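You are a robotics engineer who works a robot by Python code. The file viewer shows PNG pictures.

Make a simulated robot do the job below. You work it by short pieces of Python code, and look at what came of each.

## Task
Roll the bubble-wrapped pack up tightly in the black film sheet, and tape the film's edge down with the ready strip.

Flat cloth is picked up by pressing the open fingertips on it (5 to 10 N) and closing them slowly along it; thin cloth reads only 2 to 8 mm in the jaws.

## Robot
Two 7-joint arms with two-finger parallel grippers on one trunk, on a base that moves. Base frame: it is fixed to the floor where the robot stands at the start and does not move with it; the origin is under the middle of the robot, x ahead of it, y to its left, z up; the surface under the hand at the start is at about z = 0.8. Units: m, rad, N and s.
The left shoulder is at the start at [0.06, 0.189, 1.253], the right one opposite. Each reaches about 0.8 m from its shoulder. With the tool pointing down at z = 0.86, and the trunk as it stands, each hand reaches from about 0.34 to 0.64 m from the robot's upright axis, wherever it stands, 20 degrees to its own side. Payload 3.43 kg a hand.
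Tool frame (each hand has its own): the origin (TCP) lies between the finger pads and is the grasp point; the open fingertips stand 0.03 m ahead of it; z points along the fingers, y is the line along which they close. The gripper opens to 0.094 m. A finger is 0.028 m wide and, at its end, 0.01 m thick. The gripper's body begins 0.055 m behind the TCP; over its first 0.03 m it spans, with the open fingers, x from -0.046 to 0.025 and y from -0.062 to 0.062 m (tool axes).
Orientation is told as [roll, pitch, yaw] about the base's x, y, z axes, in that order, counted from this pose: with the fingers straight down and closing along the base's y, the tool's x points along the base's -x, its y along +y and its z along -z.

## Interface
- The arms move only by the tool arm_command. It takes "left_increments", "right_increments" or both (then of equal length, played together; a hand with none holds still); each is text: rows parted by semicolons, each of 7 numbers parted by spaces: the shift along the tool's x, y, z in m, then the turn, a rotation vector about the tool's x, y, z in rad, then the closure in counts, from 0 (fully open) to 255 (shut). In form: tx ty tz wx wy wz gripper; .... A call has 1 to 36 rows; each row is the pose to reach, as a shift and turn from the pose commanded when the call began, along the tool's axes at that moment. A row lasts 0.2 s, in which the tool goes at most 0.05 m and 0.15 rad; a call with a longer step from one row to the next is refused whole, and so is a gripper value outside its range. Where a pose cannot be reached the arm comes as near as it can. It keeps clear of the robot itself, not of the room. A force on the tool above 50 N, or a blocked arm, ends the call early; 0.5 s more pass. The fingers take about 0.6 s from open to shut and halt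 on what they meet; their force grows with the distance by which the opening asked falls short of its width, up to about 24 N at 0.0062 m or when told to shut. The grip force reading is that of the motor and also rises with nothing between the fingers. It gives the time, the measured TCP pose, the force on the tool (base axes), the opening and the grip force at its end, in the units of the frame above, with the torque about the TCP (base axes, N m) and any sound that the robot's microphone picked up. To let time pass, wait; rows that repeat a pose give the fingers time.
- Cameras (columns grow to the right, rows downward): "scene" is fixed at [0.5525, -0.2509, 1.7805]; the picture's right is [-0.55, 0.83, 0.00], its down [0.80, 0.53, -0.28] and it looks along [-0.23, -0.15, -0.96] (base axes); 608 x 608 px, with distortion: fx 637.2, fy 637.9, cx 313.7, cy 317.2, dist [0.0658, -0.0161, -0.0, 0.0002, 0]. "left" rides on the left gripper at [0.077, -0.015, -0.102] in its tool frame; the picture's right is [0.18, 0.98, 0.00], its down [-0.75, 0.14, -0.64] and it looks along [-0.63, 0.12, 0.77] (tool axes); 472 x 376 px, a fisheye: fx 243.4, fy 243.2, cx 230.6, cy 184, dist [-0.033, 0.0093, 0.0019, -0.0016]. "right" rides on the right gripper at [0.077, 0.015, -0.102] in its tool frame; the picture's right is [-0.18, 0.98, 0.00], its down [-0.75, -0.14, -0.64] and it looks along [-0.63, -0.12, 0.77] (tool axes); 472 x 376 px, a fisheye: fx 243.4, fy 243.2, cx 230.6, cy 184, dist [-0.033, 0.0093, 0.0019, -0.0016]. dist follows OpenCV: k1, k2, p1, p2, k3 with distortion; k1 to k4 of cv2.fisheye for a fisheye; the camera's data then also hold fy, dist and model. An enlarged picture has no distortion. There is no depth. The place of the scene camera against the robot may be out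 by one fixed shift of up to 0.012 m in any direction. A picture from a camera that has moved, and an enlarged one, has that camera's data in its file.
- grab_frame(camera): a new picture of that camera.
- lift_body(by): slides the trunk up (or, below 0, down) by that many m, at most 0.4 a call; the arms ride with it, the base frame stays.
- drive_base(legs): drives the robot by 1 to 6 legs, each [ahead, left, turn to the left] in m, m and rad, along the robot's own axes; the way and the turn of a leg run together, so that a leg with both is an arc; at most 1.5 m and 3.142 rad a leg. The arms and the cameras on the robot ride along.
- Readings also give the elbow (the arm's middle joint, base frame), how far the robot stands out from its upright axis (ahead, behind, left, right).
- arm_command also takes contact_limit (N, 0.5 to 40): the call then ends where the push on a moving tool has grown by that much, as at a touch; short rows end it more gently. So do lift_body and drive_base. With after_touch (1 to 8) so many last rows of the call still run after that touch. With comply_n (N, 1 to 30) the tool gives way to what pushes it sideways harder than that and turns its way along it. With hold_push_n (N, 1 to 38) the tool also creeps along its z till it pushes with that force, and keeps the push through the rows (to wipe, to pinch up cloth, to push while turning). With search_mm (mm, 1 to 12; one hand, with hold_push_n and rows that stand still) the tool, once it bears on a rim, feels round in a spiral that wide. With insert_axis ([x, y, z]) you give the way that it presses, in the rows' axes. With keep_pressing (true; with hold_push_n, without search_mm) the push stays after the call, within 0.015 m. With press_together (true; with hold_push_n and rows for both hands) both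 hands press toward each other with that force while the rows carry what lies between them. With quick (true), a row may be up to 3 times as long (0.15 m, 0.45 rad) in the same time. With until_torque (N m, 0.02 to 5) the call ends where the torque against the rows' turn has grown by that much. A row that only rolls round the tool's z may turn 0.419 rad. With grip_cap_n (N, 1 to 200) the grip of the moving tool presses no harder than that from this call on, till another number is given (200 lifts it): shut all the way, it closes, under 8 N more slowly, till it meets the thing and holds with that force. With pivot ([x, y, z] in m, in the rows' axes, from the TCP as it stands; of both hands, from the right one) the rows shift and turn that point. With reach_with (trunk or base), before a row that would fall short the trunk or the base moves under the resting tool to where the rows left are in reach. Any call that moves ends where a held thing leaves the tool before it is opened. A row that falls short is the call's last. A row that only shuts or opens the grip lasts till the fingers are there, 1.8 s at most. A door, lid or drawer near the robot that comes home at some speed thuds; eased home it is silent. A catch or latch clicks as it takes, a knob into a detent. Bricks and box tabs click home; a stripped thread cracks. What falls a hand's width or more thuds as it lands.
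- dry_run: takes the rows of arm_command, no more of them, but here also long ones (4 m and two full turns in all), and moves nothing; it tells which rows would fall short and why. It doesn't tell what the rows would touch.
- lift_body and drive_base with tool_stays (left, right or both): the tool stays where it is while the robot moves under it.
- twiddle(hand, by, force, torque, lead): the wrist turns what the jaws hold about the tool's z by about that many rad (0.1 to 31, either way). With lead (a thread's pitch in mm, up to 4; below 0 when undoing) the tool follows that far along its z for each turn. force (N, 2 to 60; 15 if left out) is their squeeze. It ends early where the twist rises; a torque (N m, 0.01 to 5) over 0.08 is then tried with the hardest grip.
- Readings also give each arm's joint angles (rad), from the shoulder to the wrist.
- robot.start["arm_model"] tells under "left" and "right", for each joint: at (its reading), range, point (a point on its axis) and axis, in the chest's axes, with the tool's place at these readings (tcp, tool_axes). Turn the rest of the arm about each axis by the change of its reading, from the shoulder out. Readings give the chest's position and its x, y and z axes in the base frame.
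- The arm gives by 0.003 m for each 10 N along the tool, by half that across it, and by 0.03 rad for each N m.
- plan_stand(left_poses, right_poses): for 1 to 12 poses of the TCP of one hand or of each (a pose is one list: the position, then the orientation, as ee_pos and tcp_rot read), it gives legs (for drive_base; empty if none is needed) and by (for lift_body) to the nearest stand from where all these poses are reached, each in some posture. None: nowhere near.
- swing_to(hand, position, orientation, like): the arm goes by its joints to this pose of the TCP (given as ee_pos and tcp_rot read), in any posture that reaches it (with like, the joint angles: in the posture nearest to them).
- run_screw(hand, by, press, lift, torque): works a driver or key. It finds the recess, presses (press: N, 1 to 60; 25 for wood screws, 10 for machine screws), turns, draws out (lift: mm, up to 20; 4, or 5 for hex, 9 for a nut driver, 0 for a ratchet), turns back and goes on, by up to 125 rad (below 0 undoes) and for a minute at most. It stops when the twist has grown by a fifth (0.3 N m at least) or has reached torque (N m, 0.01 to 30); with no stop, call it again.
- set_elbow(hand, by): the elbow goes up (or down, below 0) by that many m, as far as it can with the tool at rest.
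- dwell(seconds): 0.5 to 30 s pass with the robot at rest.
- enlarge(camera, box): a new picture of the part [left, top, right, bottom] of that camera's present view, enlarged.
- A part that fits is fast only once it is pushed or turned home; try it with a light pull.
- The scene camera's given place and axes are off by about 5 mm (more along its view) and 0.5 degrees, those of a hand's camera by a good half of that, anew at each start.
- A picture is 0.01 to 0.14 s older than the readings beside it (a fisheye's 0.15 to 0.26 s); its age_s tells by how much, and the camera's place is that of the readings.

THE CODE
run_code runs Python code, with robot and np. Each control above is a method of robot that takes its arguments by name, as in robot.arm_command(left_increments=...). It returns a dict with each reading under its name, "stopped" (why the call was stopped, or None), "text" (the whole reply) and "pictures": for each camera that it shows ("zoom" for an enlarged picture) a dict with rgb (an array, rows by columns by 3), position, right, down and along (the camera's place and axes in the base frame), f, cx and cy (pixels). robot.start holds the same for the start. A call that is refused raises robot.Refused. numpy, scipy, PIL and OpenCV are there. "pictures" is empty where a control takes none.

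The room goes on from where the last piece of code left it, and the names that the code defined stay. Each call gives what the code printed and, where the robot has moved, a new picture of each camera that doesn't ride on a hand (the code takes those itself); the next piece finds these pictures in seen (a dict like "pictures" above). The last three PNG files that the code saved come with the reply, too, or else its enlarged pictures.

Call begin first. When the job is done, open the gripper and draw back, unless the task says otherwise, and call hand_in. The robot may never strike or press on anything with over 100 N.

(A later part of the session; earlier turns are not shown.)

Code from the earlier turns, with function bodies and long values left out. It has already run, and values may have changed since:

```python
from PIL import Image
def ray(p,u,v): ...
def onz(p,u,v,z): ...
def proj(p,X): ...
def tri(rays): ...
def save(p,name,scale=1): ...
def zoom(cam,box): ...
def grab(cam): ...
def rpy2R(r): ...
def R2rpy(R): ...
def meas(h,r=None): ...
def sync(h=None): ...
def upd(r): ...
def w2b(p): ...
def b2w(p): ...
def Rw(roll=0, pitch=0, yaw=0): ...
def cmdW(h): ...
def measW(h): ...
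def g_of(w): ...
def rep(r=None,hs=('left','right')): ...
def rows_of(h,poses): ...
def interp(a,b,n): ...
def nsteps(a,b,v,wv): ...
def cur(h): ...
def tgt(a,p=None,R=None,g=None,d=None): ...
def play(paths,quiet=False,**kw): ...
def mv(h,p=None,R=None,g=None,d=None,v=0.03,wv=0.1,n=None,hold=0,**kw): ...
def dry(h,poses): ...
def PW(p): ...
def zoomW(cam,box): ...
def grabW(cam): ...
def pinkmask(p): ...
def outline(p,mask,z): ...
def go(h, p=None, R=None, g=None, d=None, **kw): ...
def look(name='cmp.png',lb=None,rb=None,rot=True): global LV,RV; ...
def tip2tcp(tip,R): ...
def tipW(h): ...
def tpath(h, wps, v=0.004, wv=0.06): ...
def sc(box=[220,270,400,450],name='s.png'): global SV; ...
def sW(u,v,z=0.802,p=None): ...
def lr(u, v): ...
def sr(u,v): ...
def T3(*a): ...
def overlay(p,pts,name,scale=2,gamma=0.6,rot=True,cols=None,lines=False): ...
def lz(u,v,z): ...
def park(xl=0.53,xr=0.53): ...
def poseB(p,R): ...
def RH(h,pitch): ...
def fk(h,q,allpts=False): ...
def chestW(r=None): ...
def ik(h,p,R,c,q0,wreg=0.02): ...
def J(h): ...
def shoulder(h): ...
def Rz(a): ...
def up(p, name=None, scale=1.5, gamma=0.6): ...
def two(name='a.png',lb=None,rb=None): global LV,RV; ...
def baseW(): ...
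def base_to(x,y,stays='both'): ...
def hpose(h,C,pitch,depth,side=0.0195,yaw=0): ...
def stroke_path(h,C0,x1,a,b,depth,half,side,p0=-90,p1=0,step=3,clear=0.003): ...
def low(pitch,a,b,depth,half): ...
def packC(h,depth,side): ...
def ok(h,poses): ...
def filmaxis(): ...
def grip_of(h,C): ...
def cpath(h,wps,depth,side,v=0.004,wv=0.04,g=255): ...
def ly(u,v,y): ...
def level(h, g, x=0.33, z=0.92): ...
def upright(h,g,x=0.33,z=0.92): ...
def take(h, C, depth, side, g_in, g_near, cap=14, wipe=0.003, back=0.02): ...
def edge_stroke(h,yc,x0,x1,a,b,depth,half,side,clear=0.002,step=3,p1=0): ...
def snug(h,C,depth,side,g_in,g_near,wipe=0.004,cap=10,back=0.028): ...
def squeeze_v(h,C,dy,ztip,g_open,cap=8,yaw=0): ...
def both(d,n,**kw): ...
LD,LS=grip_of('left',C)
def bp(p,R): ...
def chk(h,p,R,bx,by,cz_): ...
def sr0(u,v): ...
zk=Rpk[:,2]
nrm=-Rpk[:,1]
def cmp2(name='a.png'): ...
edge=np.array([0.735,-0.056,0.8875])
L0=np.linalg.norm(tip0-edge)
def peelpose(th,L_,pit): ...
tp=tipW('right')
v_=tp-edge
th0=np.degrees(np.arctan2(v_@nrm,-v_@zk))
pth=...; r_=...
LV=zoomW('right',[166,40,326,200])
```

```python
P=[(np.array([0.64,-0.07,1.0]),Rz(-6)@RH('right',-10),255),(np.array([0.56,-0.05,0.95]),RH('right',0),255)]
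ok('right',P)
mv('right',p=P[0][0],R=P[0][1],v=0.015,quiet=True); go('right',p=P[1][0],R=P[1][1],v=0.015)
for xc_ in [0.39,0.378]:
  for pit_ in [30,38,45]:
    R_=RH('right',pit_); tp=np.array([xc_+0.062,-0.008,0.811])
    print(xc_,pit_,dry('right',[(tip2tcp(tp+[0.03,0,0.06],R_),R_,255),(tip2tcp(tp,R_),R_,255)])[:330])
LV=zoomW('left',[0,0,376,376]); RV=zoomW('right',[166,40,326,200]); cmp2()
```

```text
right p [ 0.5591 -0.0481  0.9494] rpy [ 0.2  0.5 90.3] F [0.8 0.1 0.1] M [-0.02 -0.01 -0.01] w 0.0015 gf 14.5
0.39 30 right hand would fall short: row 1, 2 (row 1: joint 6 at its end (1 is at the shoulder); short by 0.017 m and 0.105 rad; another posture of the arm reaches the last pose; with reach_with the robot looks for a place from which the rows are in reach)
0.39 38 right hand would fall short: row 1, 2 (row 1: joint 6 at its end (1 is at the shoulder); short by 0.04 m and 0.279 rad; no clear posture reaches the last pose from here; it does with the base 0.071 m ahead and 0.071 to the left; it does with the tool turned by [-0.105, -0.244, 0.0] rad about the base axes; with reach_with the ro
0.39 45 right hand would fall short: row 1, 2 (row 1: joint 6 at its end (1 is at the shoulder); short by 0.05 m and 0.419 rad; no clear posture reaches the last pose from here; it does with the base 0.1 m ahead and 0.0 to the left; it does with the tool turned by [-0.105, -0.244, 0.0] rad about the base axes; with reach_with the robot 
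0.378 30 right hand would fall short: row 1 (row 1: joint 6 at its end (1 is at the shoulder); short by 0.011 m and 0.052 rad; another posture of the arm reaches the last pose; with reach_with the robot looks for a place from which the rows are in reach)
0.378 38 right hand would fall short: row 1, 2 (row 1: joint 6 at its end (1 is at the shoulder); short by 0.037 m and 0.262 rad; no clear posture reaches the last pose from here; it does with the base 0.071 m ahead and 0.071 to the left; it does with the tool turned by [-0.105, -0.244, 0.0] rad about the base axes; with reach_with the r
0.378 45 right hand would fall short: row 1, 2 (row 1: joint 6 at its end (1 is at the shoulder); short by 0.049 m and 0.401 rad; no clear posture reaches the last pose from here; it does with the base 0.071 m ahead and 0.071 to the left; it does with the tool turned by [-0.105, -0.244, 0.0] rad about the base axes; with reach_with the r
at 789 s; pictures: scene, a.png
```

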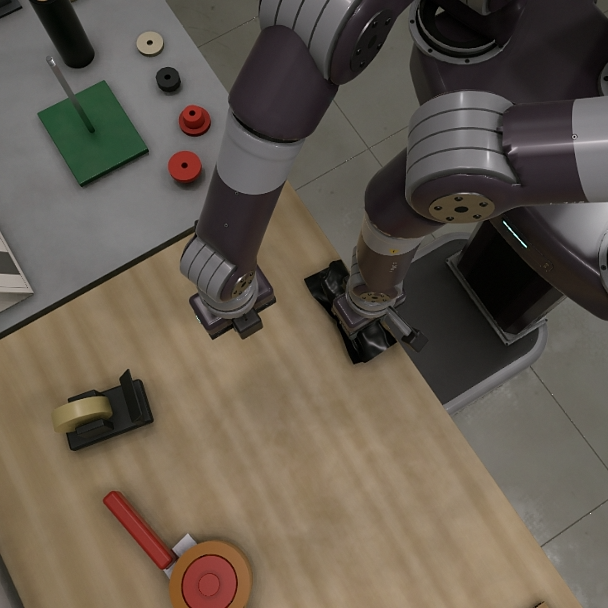

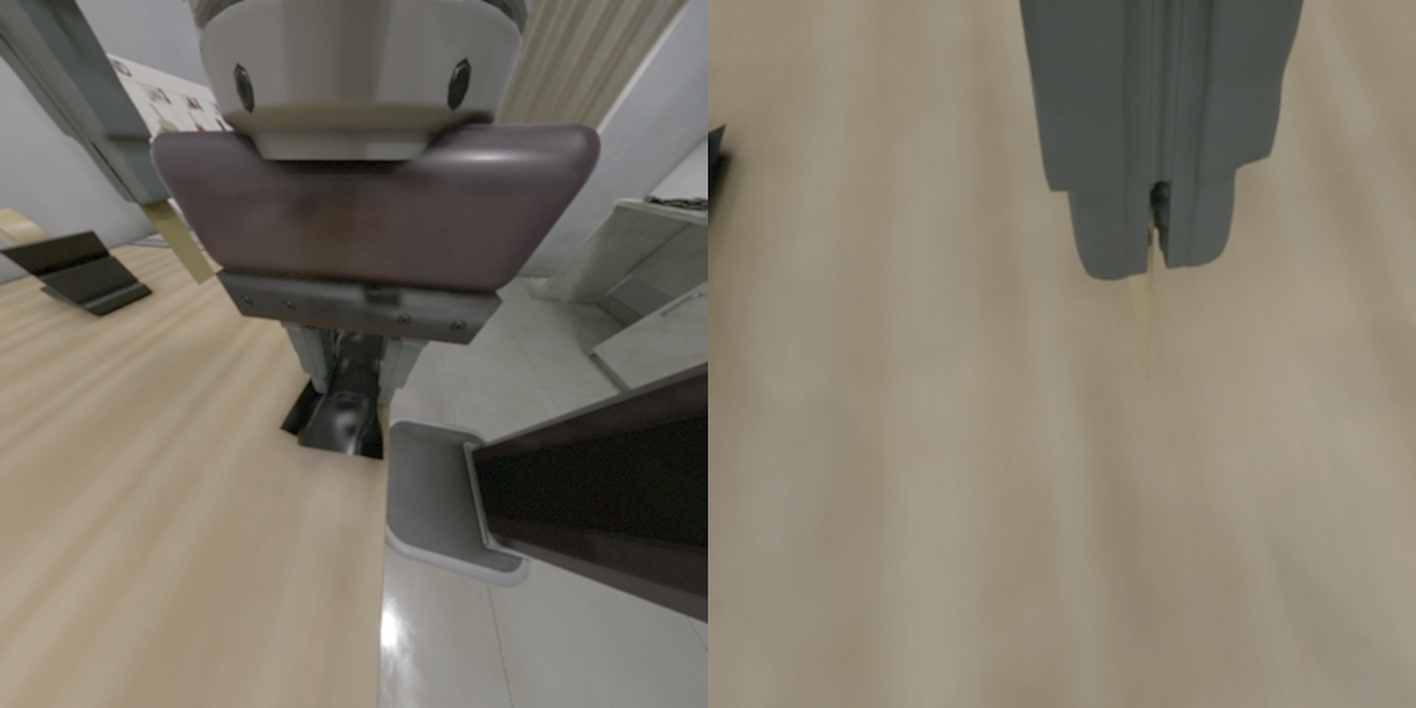

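```python
Rlay=Rz(-90)@RH('right',45); print(Rlay)
P=[(np.array([0.50,-0.15,0.95]),Rz(-45)@RH('right',0),255),(np.array([0.47,-0.15,0.93]),Rz(-90)@RH('right',0),255),(np.array([0.455,-0.12,0.91]),Rlay,255),(tip2tcp([0.455,-0.03,0.811],Rlay),Rlay,255),(tip2tcp([0.455,-0.07,0.85],Rlay),Rlay,255)]
print(dry('right',P))
Pl=[(*hpose('left',[0.42,0.03,0.84],0,LD,LS,yaw=0),255),(*hpose('left',[0.45,0.06,0.84],0,LD,LS,yaw=-45),255),(*hpose('left',[0.46,0.08,0.84],0,LD,LS,yaw=-90),255),(*hpose('left',[0.46,0.03,0.815],0,LD,LS,yaw=-90),255)]
print(dry('left',Pl))
print(sW(538,604,0.8,PW(seen['scene'])), sW(115,497,0.83,PW(seen['scene'])), sW(250,570,0.83,PW(seen['scene'])))
```

```text
[[-1.      0.     -0.    ]
 [-0.      0.7071  0.7071]
 [ 0.      0.7071 -0.7071]]
every row is in reach
every row is in reach
[0.4044 0.4872 0.8   ] [0.8335 0.0515 0.83  ] [0.7202 0.2371 0.83  ]
at 789 s; pictures: scene
```

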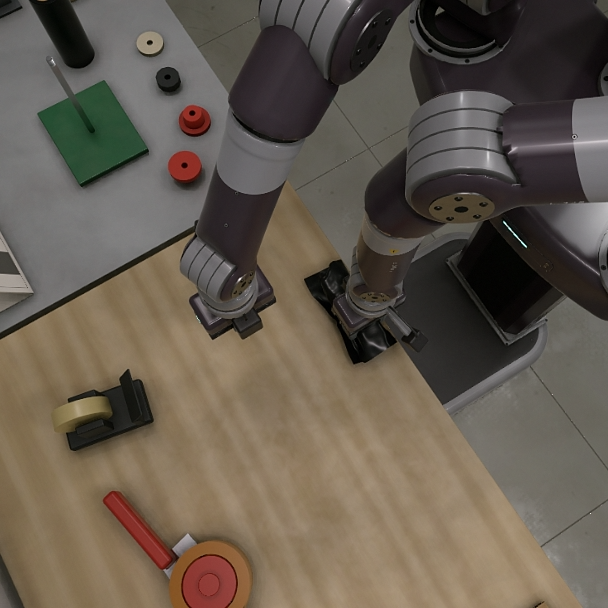

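```python
P[2]=(np.array([0.455,-0.15,0.91]),Rlay,255)
for q_ in P[:3]: mv('right',p=q_[0],R=q_[1],v=0.02,wv=0.1,quiet=True)
sync(); C=packC('left',LD,LS); print(C)
wps=[([C[0],C[1],0.826],-15,0),([C[0]+0.005,C[1]+0.005,0.838],-40,0),([0.43,0.04,0.845],-40,-45),([0.46,0.075,0.845],-40,-90)]
print(dry('left',[(*hpose('left',c_,p_,LD,LS,yaw=y_),255) for c_,p_,y_ in wps]))
pth=cpath('left',wps[:2],LD,LS,v=0.003,wv=0.04); ok('left',pth); play({'left':pth},contact_limit=4)
two('a.png',[110,40,350,280],[100,0,400,300]); sc([280,230,440,390])
```

```text
[ 0.3899 -0.0027  0.8167]
left hand would fall short: row 2, 3 (row 2: the arm would meet the robot's body; short by 0.004 m and 0.192 rad; another posture of the arm reaches the last pose; with reach_with the robot looks for a place from which the rows are in reach)
Traceback (most recent call last):
  File "code130", line 6, in <module>
    pth=cpath('left',wps[:2],LD,LS,v=0.003,wv=0.04); ok('left',pth); play({'left':pth},contact_limit=4)
                                                     ~~^^^^^^^^^^^^
  File "code68", line 4, in ok
    if not t.startswith('every row'): raise RuntimeError(t)
                                      ^^^^^^^^^^^^^^^^^^^^^
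RuntimeError: left hand would fall short: row 15, 16, 17, 18 (row 15: the arm would meet the robot's body; short by 0.002 m and 0.087 rad; the last pose is in reach with the trunk moved by -0.2 m; with reach_with the robot looks for a place from which the rows are in reach)
at 796 s; pictures: scene
```

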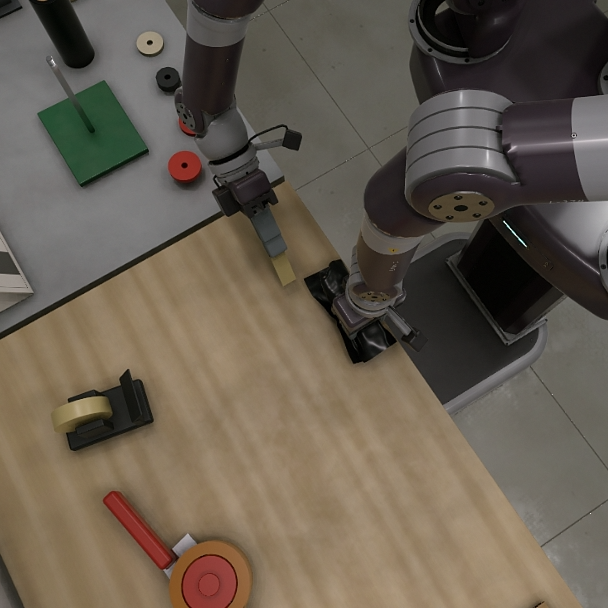

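```python
wps=[([C[0],C[1],0.826],-10,0),([0.43,0.04,0.83],-10,-30),([0.47,0.075,0.83],-10,-90),([0.47,0.075,0.845],-40,-90)]
print(dry('left',[(*hpose('left',c_,p_,LD,LS,yaw=y_),255) for c_,p_,y_ in wps+[([0.47,0.03,0.826],-40,-90),([0.47,0.02,0.815],0,-90)]]))
pth=cpath('left',wps[:3],LD,LS,v=0.005,wv=0.07); ok('left',pth); play({'left':pth},contact_limit=4)
two('a.png',[110,40,350,280],[100,0,400,300]); sc([240,250,420,430])
```

```text
every row is in reach
left p [0.4913 0.0811 0.8528] rpy [  9.9   0.2 179.9] F [-0.5 -0.   0.1] M [-0.   -0.01  0.  ] w 0.0421 gf 12.8
at 803 s; pictures: scene, a.png, s.png
```

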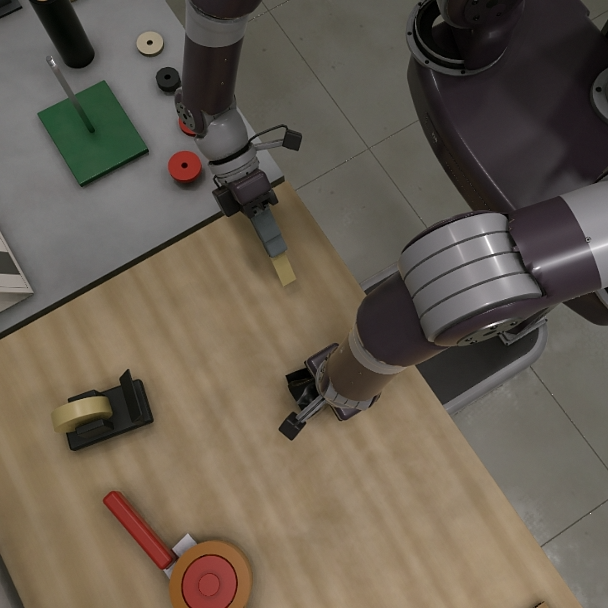

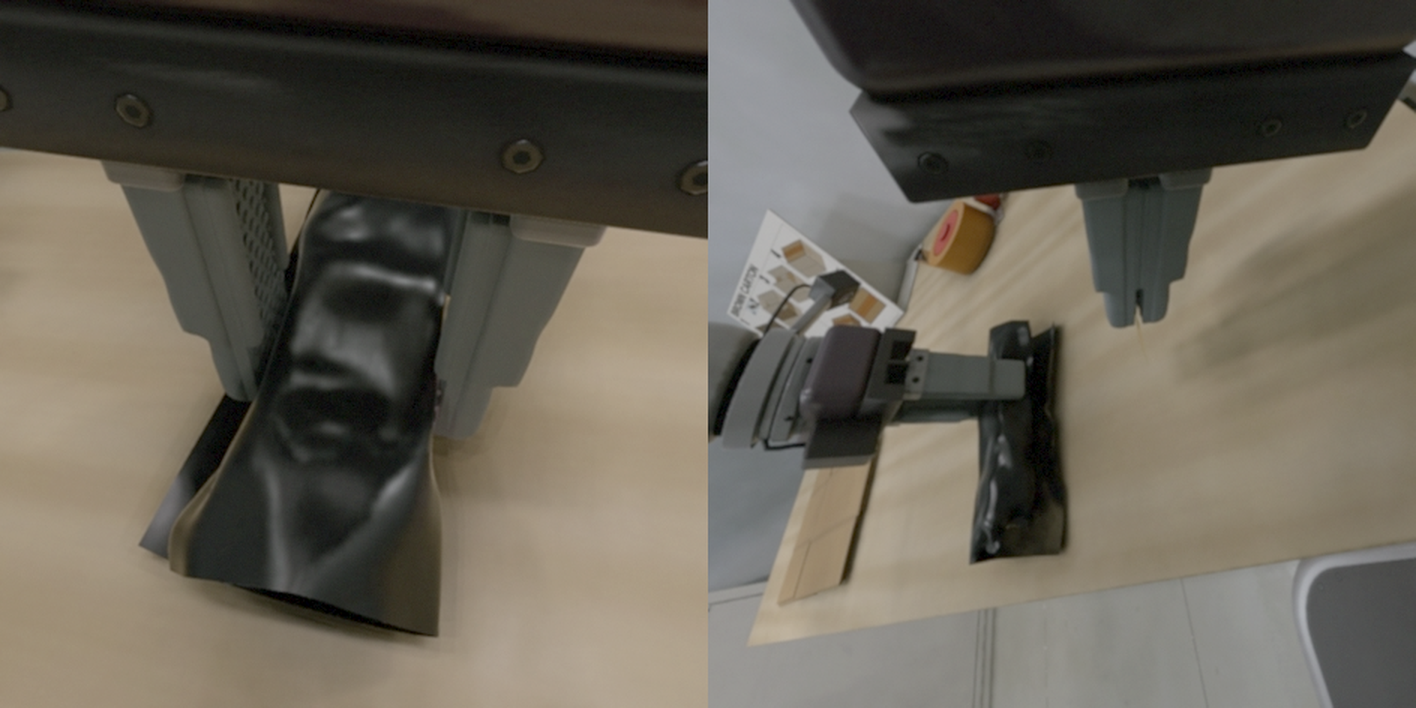

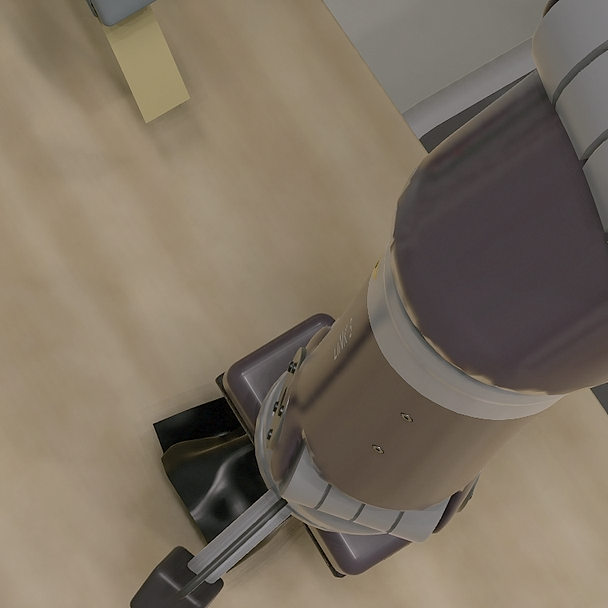

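```python
pth=cpath('left',[([0.47,0.06,0.84],-40,-90)],LD,LS,v=0.004,wv=0.05); ok('left',pth); play({'left':pth},contact_limit=4)
print(packC('left',LD,LS))
two('a.png',[130,40,370,280],[200,60,360,220]); sc([240,300,380,440])
```

```text
left p [0.4925 0.0763 0.8591] rpy [ 39.8   0.2 179.8] F [ 0.6 -0.6 -1.1] M [ 0.03 -0.03  0.01] w 0.0421 gf 12.1
[0.4711 0.0606 0.8402]
at 807 s; pictures: scene, a.png, s.png
```

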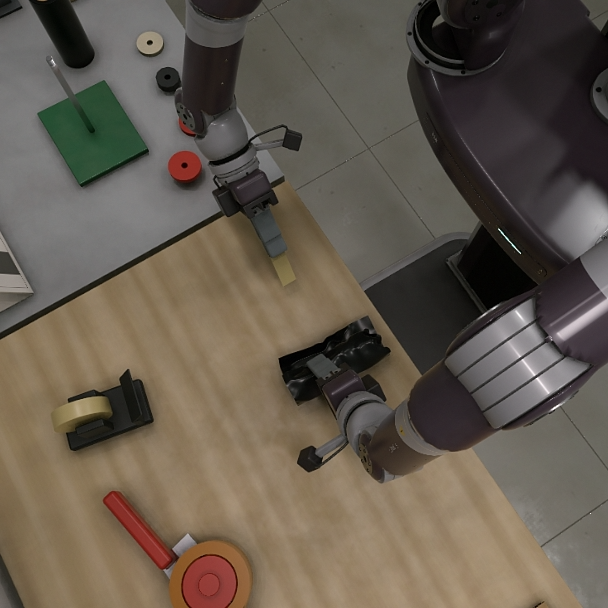

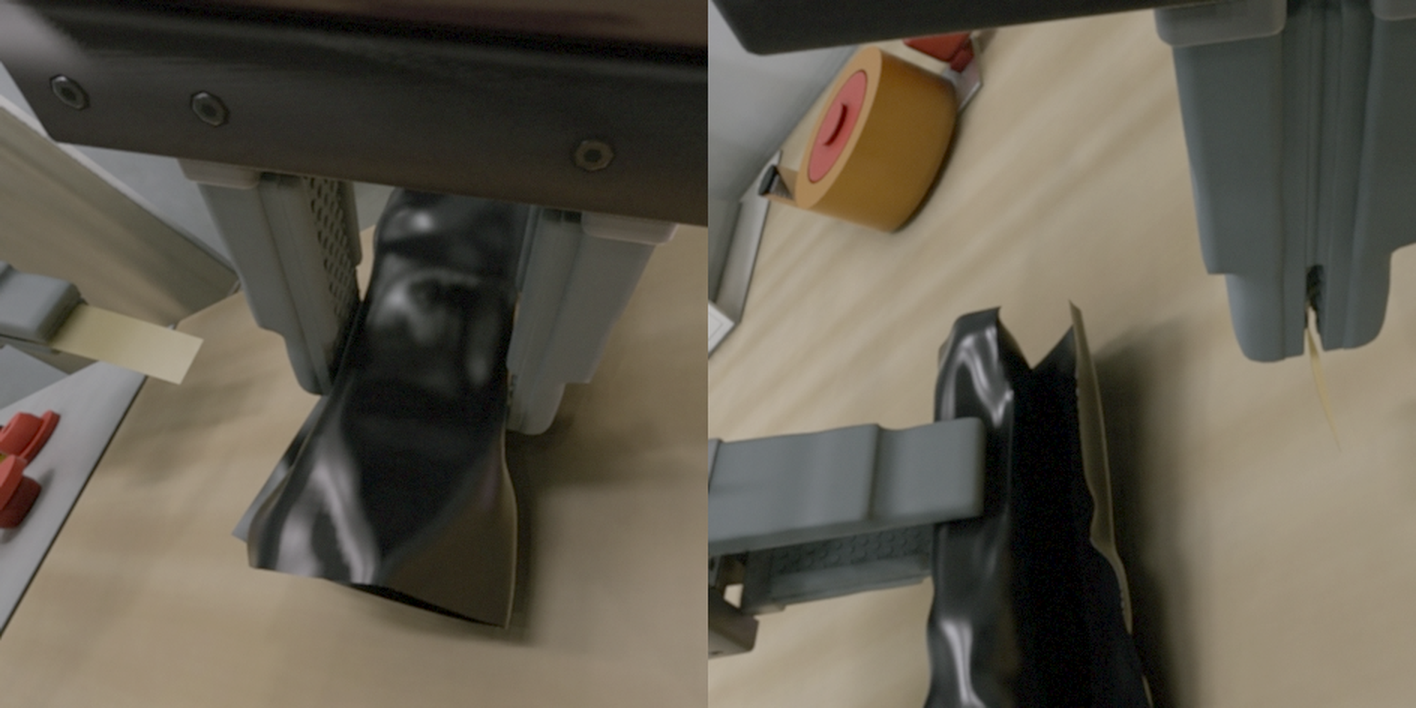

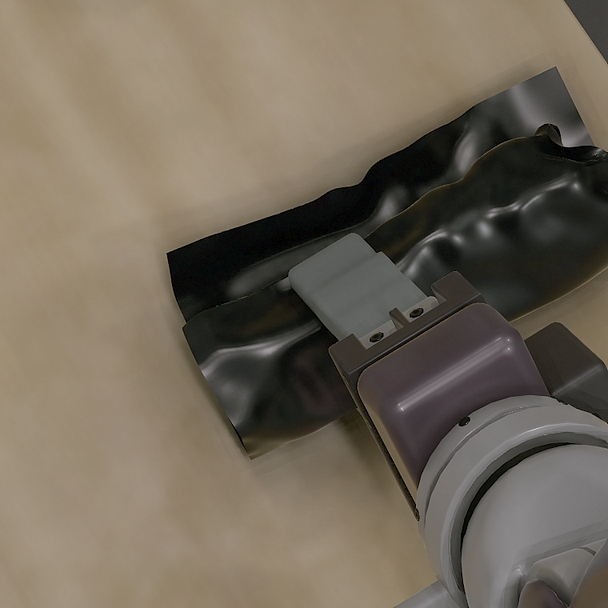

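```python
print('flap left corner'); T3(sr(167,253),lr(1072,302),lr(234,533))
print('kink'); T3(sr(355,184),lr(1090,540))
print('right corner'); print(sW(556,67,0.82))
S1=SV
sc([245,225,325,305])
for uv_ in [(202,340),(181,384),(82,304)]:
    pass
print(tipW('right'))
RV2=zoomW('right',[200,60,360,220])
```

```text
flap left corner
[0.5364 0.0039 0.839 ] [0.003  0.0006 0.0025]
kink
[0.4641 0.0157 0.8267] [0.0009 0.0009]
right corner
[0.3775 0.0165 0.82  ]
[ 0.4544 -0.1278  0.8872]
at 807 s; pictures: s.png
```

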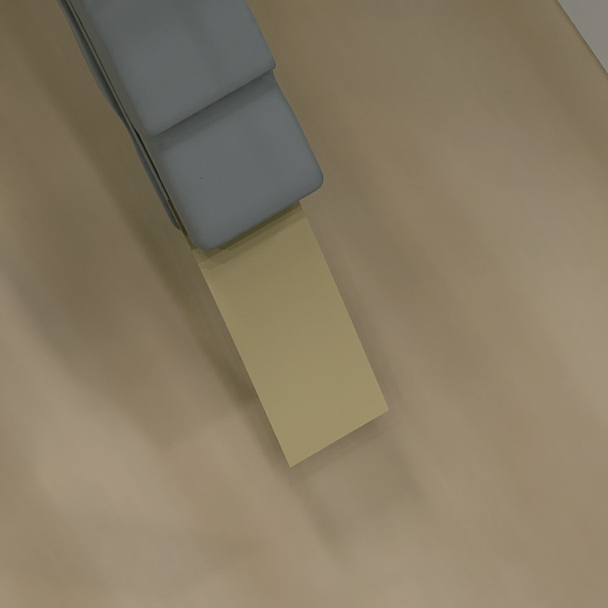

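```python
e1=T3(sr(290,467),lr(181,384)); e2=T3(sr(389,410),lr(202,340))
tp=tipW('right'); print((e1+e2)/2-tp, np.linalg.norm((e1+e2)/2-tp), np.linalg.norm(e1-e2))
print('fingertip corners (scene, z=0.893)',sW(203,250,0.893),sW(323,185,0.893))
# roll ends
SV=S1
print('left end',T3(sr(252,460),lr(508,628)),T3(sr(183,325),lr(250,566)))
sc([330,295,410,375]); 
RV=zoomW('right',[200,170,340,310]); Image.fromarray((255*(up(RV)[::-1,::-1]/255.)**0.6).astype(np.uint8)).save('a.png')
```

```text
[ 0.4701 -0.0907  0.8363] [0.0025 0.0025]
[ 0.4466 -0.0905  0.837 ] [0.0028 0.0028]
[ 0.0039  0.0372 -0.0506] 0.06288870887377543 0.02352988967126194
fingertip corners (scene, z=0.893) [ 0.4668 -0.1192  0.893 ] [ 0.4397 -0.1184  0.893 ]
[0.5479 0.0776 0.8138] [0.0031 0.0031]
[0.5459 0.0306 0.8478] [0.0034 0.0034]
left end [0.5479 0.0776 0.8138] [0.5459 0.0306 0.8478]
at 807 s; pictures: s.png, a.png
```

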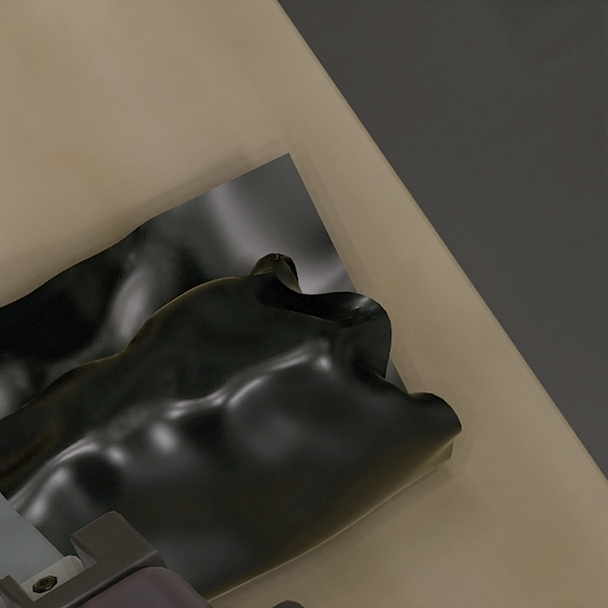

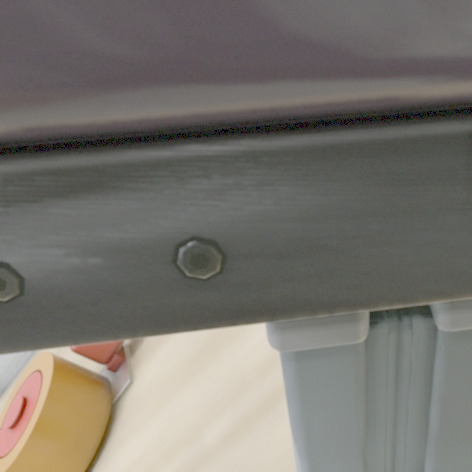

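```python
ye=-0.014; xf=0.456
wp=[([xf,ye-0.037,0.862],Rlay,255)]
for a_ in [54,45,36,27,18,10]:
    wp.append(([xf,ye-0.063*np.cos(np.radians(a_))-0.001,0.801+0.063*np.sin(np.radians(a_))],Rlay,255))
sync('right')
pth=tpath('right',wp[:1],v=0.01); ok('right',pth); play({'right':pth},quiet=True)
go('right',p=tip2tcp(wp[0][0],Rlay),R=Rlay)
pth=tpath('right',wp[1:],v=0.003); ok('right',pth); play({'right':pth},contact_limit=3)
print(tipW('right'))
two('a.png',[230,30,430,230],[180,60,340,220]); sc([260,270,380,390])
```

```text
right p [ 0.4563 -0.0728  0.8838] rpy [45.1 -0.1 -0.3] F [0.8 1.6 0.3] M [-0.03  0.02  0.  ] w 0.0014 gf 14.7
right p [ 0.4592 -0.0986  0.8335] rpy [45.1 -0.1 -0.3] F [ 0.1  0.2 -0.1] M [-0.03  0.01 -0.02] w 0.0014 gf 14.5
[ 0.4593 -0.0773  0.8123]
at 815 s; pictures: scene, a.png, s.png
```

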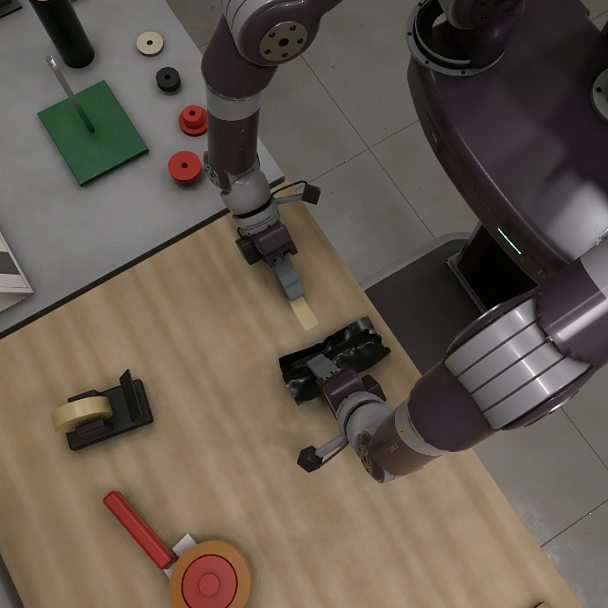

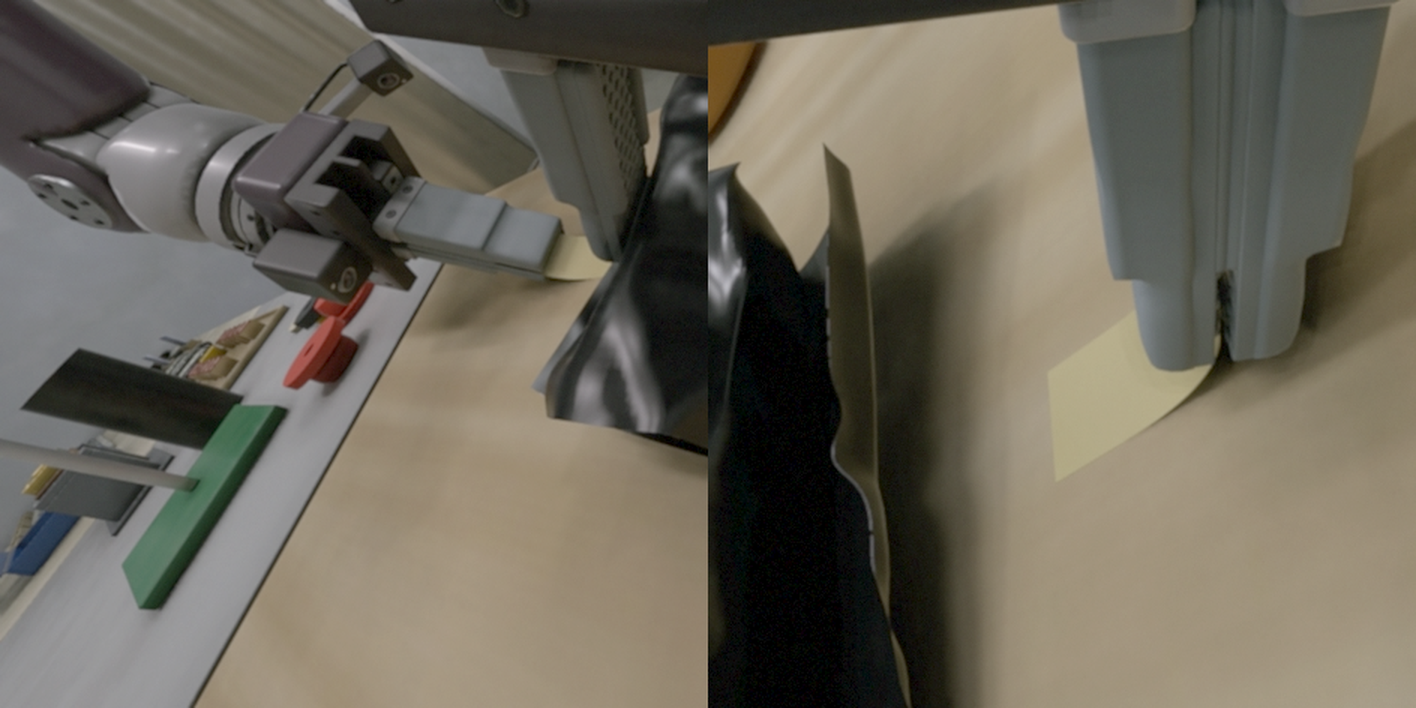

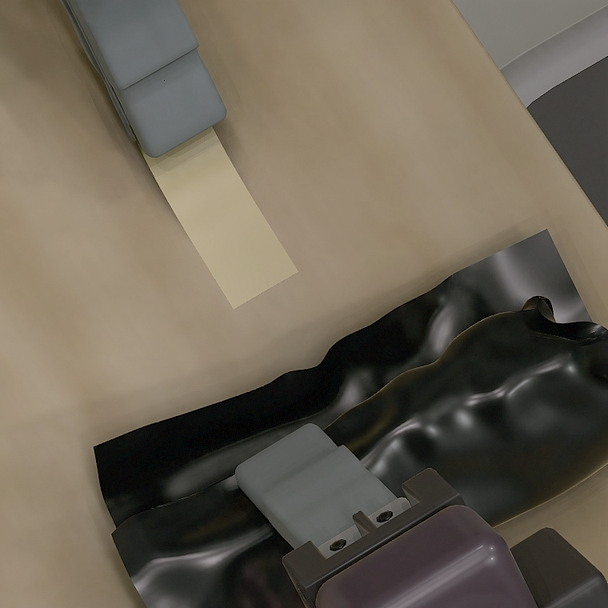

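```python
e1=T3(sr(234,309),lr(1048,372)); e2=T3(sr(298,271),lr(1057,481))
print(sW(234,309,0.801),sW(298,271,0.801),sW(143,155,0.806),sW(212,127,0.806))
print('kink',T3(sr(322,365),lr(833,457)))
print('edge pts',[sW(u_,v_,0.826) for u_,v_ in [(270,380),(300,370),(322,365),(335,347),(365,328),(400,305)]])
C=packC('left',LD,LS); print(C)
```

```text
[ 0.4716 -0.0197  0.7973] [0.0017 0.0017]
[ 0.4478 -0.0193  0.797 ] [0.0016 0.0016]
[ 0.4706 -0.0179  0.801 ] [ 0.447  -0.0177  0.801 ] [ 0.469  -0.0748  0.806 ] [ 0.4456 -0.0712  0.806 ]
[0.4626 0.0163 0.8267] [0.0023 0.0023]
kink [0.4626 0.0163 0.8267]
edge pts [array([0.4764, 0.0127, 0.826 ]), array([0.467 , 0.0149, 0.826 ]), array([0.4605, 0.0172, 0.826 ]), array([0.4542, 0.0145, 0.826 ]), array([0.4432, 0.0143, 0.826 ]), array([0.4302, 0.0139, 0.826 ])]
[0.4711 0.0608 0.8402]
at 815 s; pictures: none, as the robot has not moved
```

```python
sync('left')
pth=cpath('left',[([0.469,-0.003,0.84],-40,-90)],LD,LS,v=0.005); ok('left',pth); play({'left':pth},contact_limit=3)
pT,R=hpose('left',[0.469,-0.003,0.838],-40,LD,LS,yaw=-90); go('left',p=pT,R=R,v=0.003)
print(packC('left',LD,LS))
two('a.png',[180,40,380,240],[180,60,340,220]); sc([260,260,380,380])
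```

```text
left p [0.4898 0.0135 0.8571] rpy [  40.    -0.2 -179.7] F [ 1.4  0.4 -1.9] M [0.04 0.02 0.01] w 0.0421 gf 12.4
left p [0.4898 0.0137 0.8574] rpy [ 39.7   0.1 179.9] F [-0.3 -0.1  0. ] M [-0.04 -0.01 -0.02] w 0.0421 gf 12.5
[ 0.4683 -0.0019  0.8385]
at 819 s; pictures: scene, a.png, s.png
```

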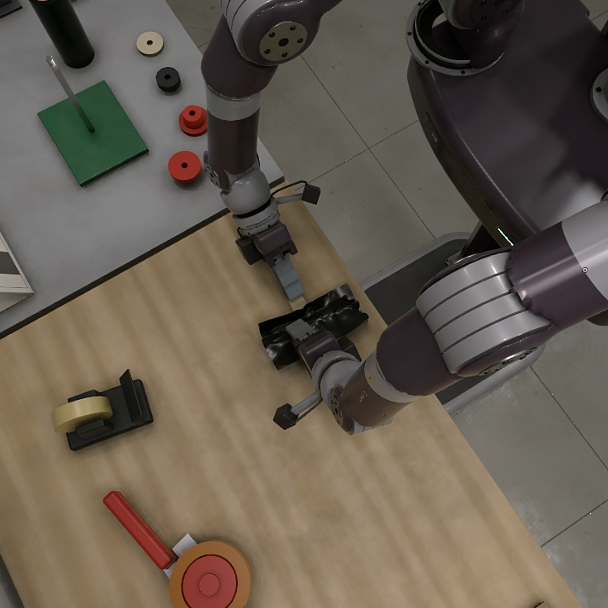

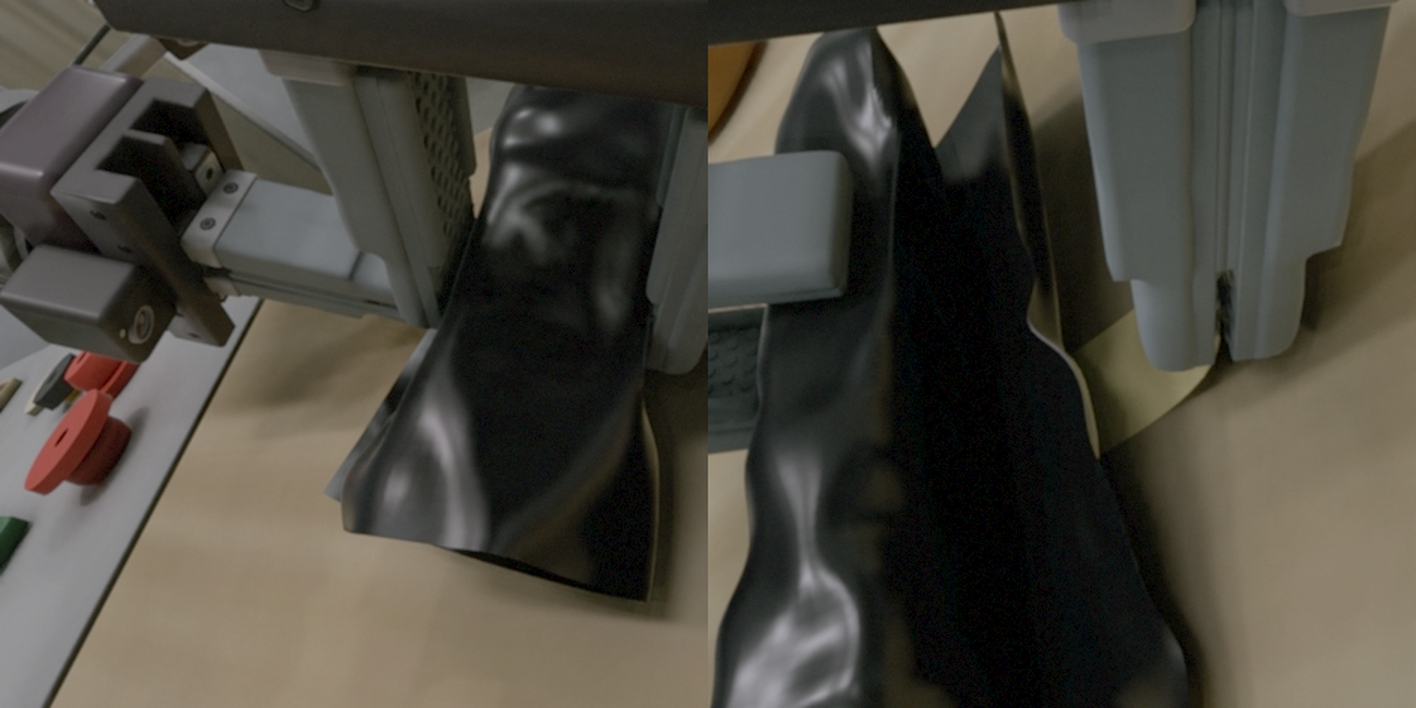

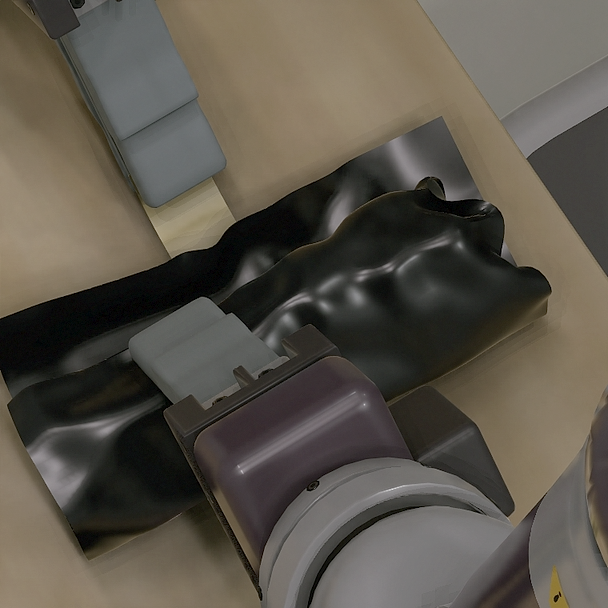

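```python
C=packC('left',LD,LS)
ya0=C[1]+0.015*np.cos(np.radians(40))-0.007*np.sin(np.radians(40))
def rollpose(th,clear):
    t=np.radians(th); ya=ya0-0.005*np.radians(40-th)
    c=[0.469,ya-(0.015*np.cos(t)-0.007*np.sin(t)),0.805+clear+0.007*np.cos(t)+0.015*np.sin(t)]
    return (*hpose('left',c,-th,LD,LS,yaw=-90),255)
pth=[rollpose(40,c_) for c_ in np.linspace(0.0165,0.008,6)]+[rollpose(th,np.interp(th,[0,25,40],[0.005,0.005,0.008])) for th in np.arange(37.5,19,-2.5)]
ok('left',pth); r_=play({'left':pth},contact_limit=5)
two('b.png',[180,40,380,240],[180,60,340,220])
if not r_.get('stopped'):
    pth=[rollpose(th,0.005) for th in np.arange(17.5,-0.1,-2.5)]
    ok('left',pth); r_=play({'left':pth},contact_limit=6)
print(packC('left',LD,LS)); rep()
two('a.png',[180,40,380,240],[180,60,340,220]); sc([260,260,380,380])
```

```text
left p [ 0.489  -0.0007  0.8452] rpy [  19.8   -0.1 -179.9] F [ 0.5  0.2 -0.1] M [-0.01 -0.04 -0.02] w 0.0421 gf 13.2
Traceback (most recent call last):
  File "code138", line 12, in <module>
    ok('left',pth); r_=play({'left':pth},contact_limit=6)
    ~~^^^^^^^^^^^^
  File "code68", line 4, in ok
    if not t.startswith('every row'): raise RuntimeError(t)
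                                      ^^^^^^^^^^^^^^^^^^^^^
RuntimeError: left hand would fall short: row 8 (row 8: joint 5 at its end (1 is at the shoulder); short by 0.002 m and 0.052 rad; another posture of the arm reaches the last pose; with reach_with the robot looks for a place from which the rows are in reach)
at 822 s; pictures: scene, b.png
```

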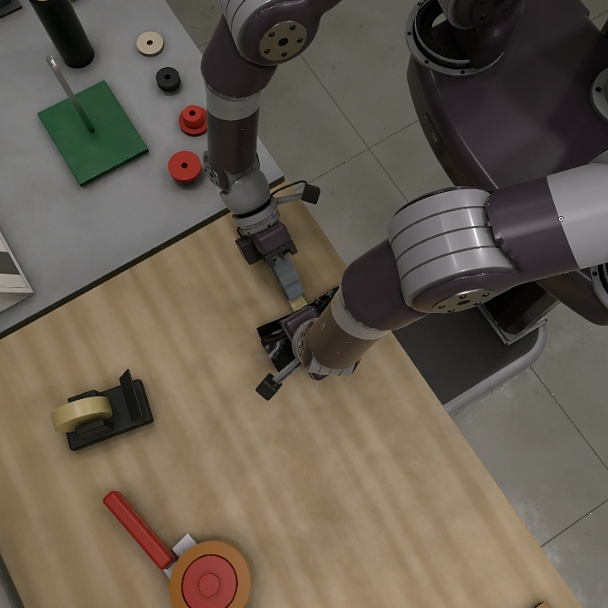

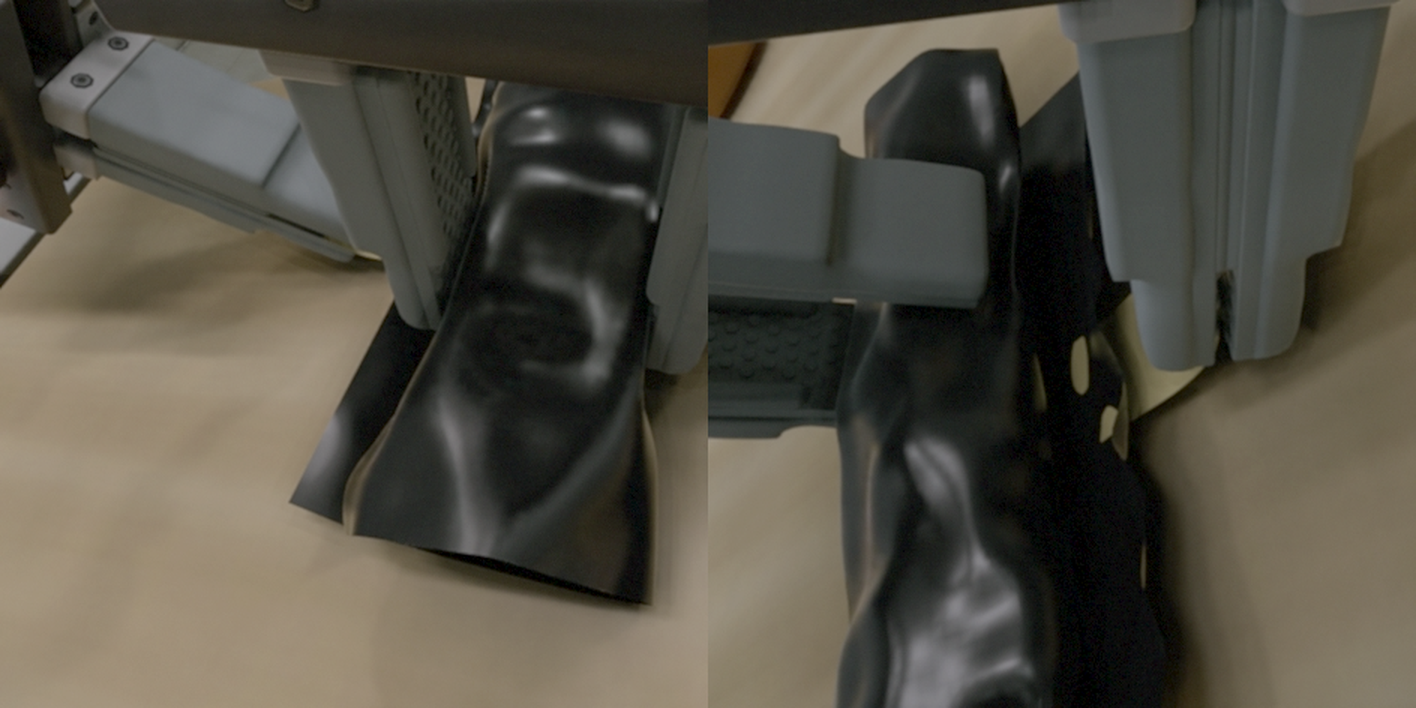

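```python
print(J('left'))
pth=[rollpose(th,0.005) for th in list(np.arange(17.5,4.9,-2.5))+[3.5]]
ok('left',pth); r_=play({'left':pth},contact_limit=6)
print(packC('left',LD,LS),J('left')); rep()
two('a.png',[180,40,380,240],[180,60,340,220])
```

```text
[-0.34   0.761  0.775  1.381 -1.861 -0.339 -0.888]
left p [ 0.4893 -0.0119  0.8435] rpy [   3.1    0.1 -179.8] F [-0.3 -0.7 -0.2] M [-0.03 -0.03 -0.02] w 0.0421 gf 12.5
[ 0.4679 -0.0133  0.819 ] [-0.51   1.134  0.037  1.766 -2.875 -0.18   0.264]
left p [ 0.4893 -0.0119  0.8435] rpy [   3.1    0.1 -179.8] F [-0.3 -0.7 -0.2] M [-0.03 -0.03 -0.02] w 0.0421 gf 12.5
right p [ 0.4592 -0.099   0.8334] rpy [45.1 -0.1 -0.3] F [ 0.2  0.5 -0.2] M [0. 0. 0.] w 0.0014 gf 14.8
at 824 s; pictures: scene, a.png
```

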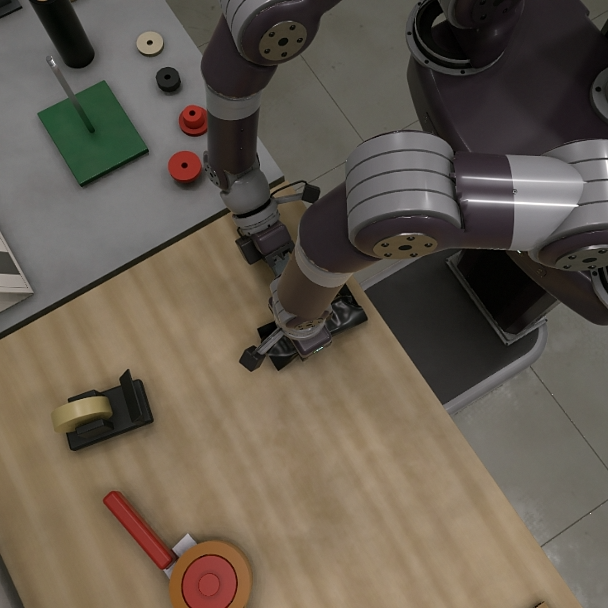

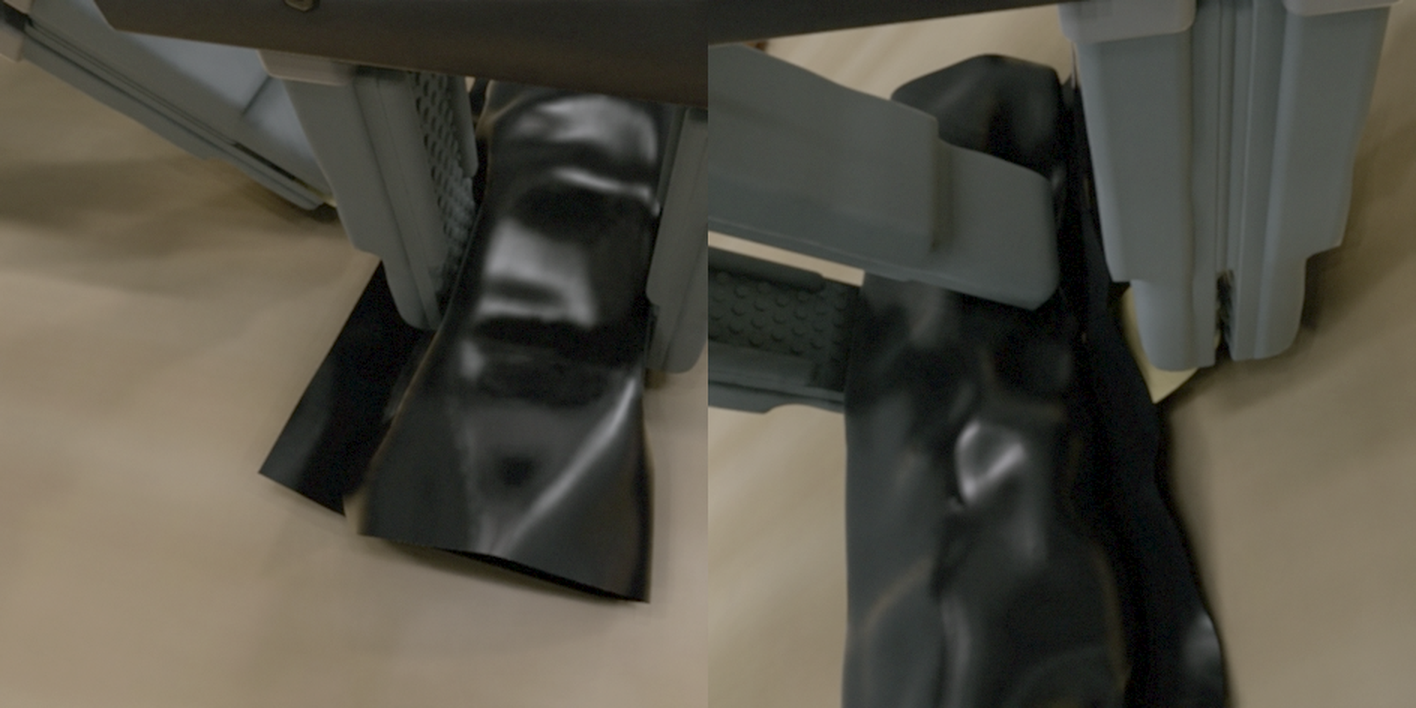

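```python
mv('left',d=[0,0,-0.006],v=0.001,contact_limit=3)
mv('left',n=1,hold=14,hold_push_n=8)
print(packC('left',LD,LS),J('left')); rep()
two('a.png',[180,40,380,240],[200,70,330,200])
```

```text
left p [ 0.4878 -0.012   0.8419] rpy [   3.1    0.1 -179.8] F [-0.5  0.3  0.6] M [0.01 0.02 0.  ] w 0.0421 gf 12.6
STOPPED stopped in row 5 (left hand): the force on the tool changed by as much as was asked; the commanded pose now lies on the row's line, as far along as the tool got
left p [ 0.489  -0.012   0.8402] rpy [   3.2    0.1 -179.9] F [ 0.5 -0.4  7. ] M [0.1  0.02 0.03] w 0.0424 gf 13.0
[ 0.4675 -0.0133  0.8157] [-0.511  1.143  0.038  1.756 -2.88  -0.18   0.271]
left p [ 0.489  -0.012   0.8402] rpy [   3.2    0.1 -179.9] F [ 0.5 -0.4  7. ] M [0.1  0.02 0.03] w 0.0424 gf 13.0
right p [ 0.4589 -0.0988  0.8335] rpy [45.1 -0.1 -0.3] F [ 0.1  0.4 -1.4] M [0.   0.   0.04] w 0.0014 gf 14.7
at 829 s; pictures: scene, a.png
```

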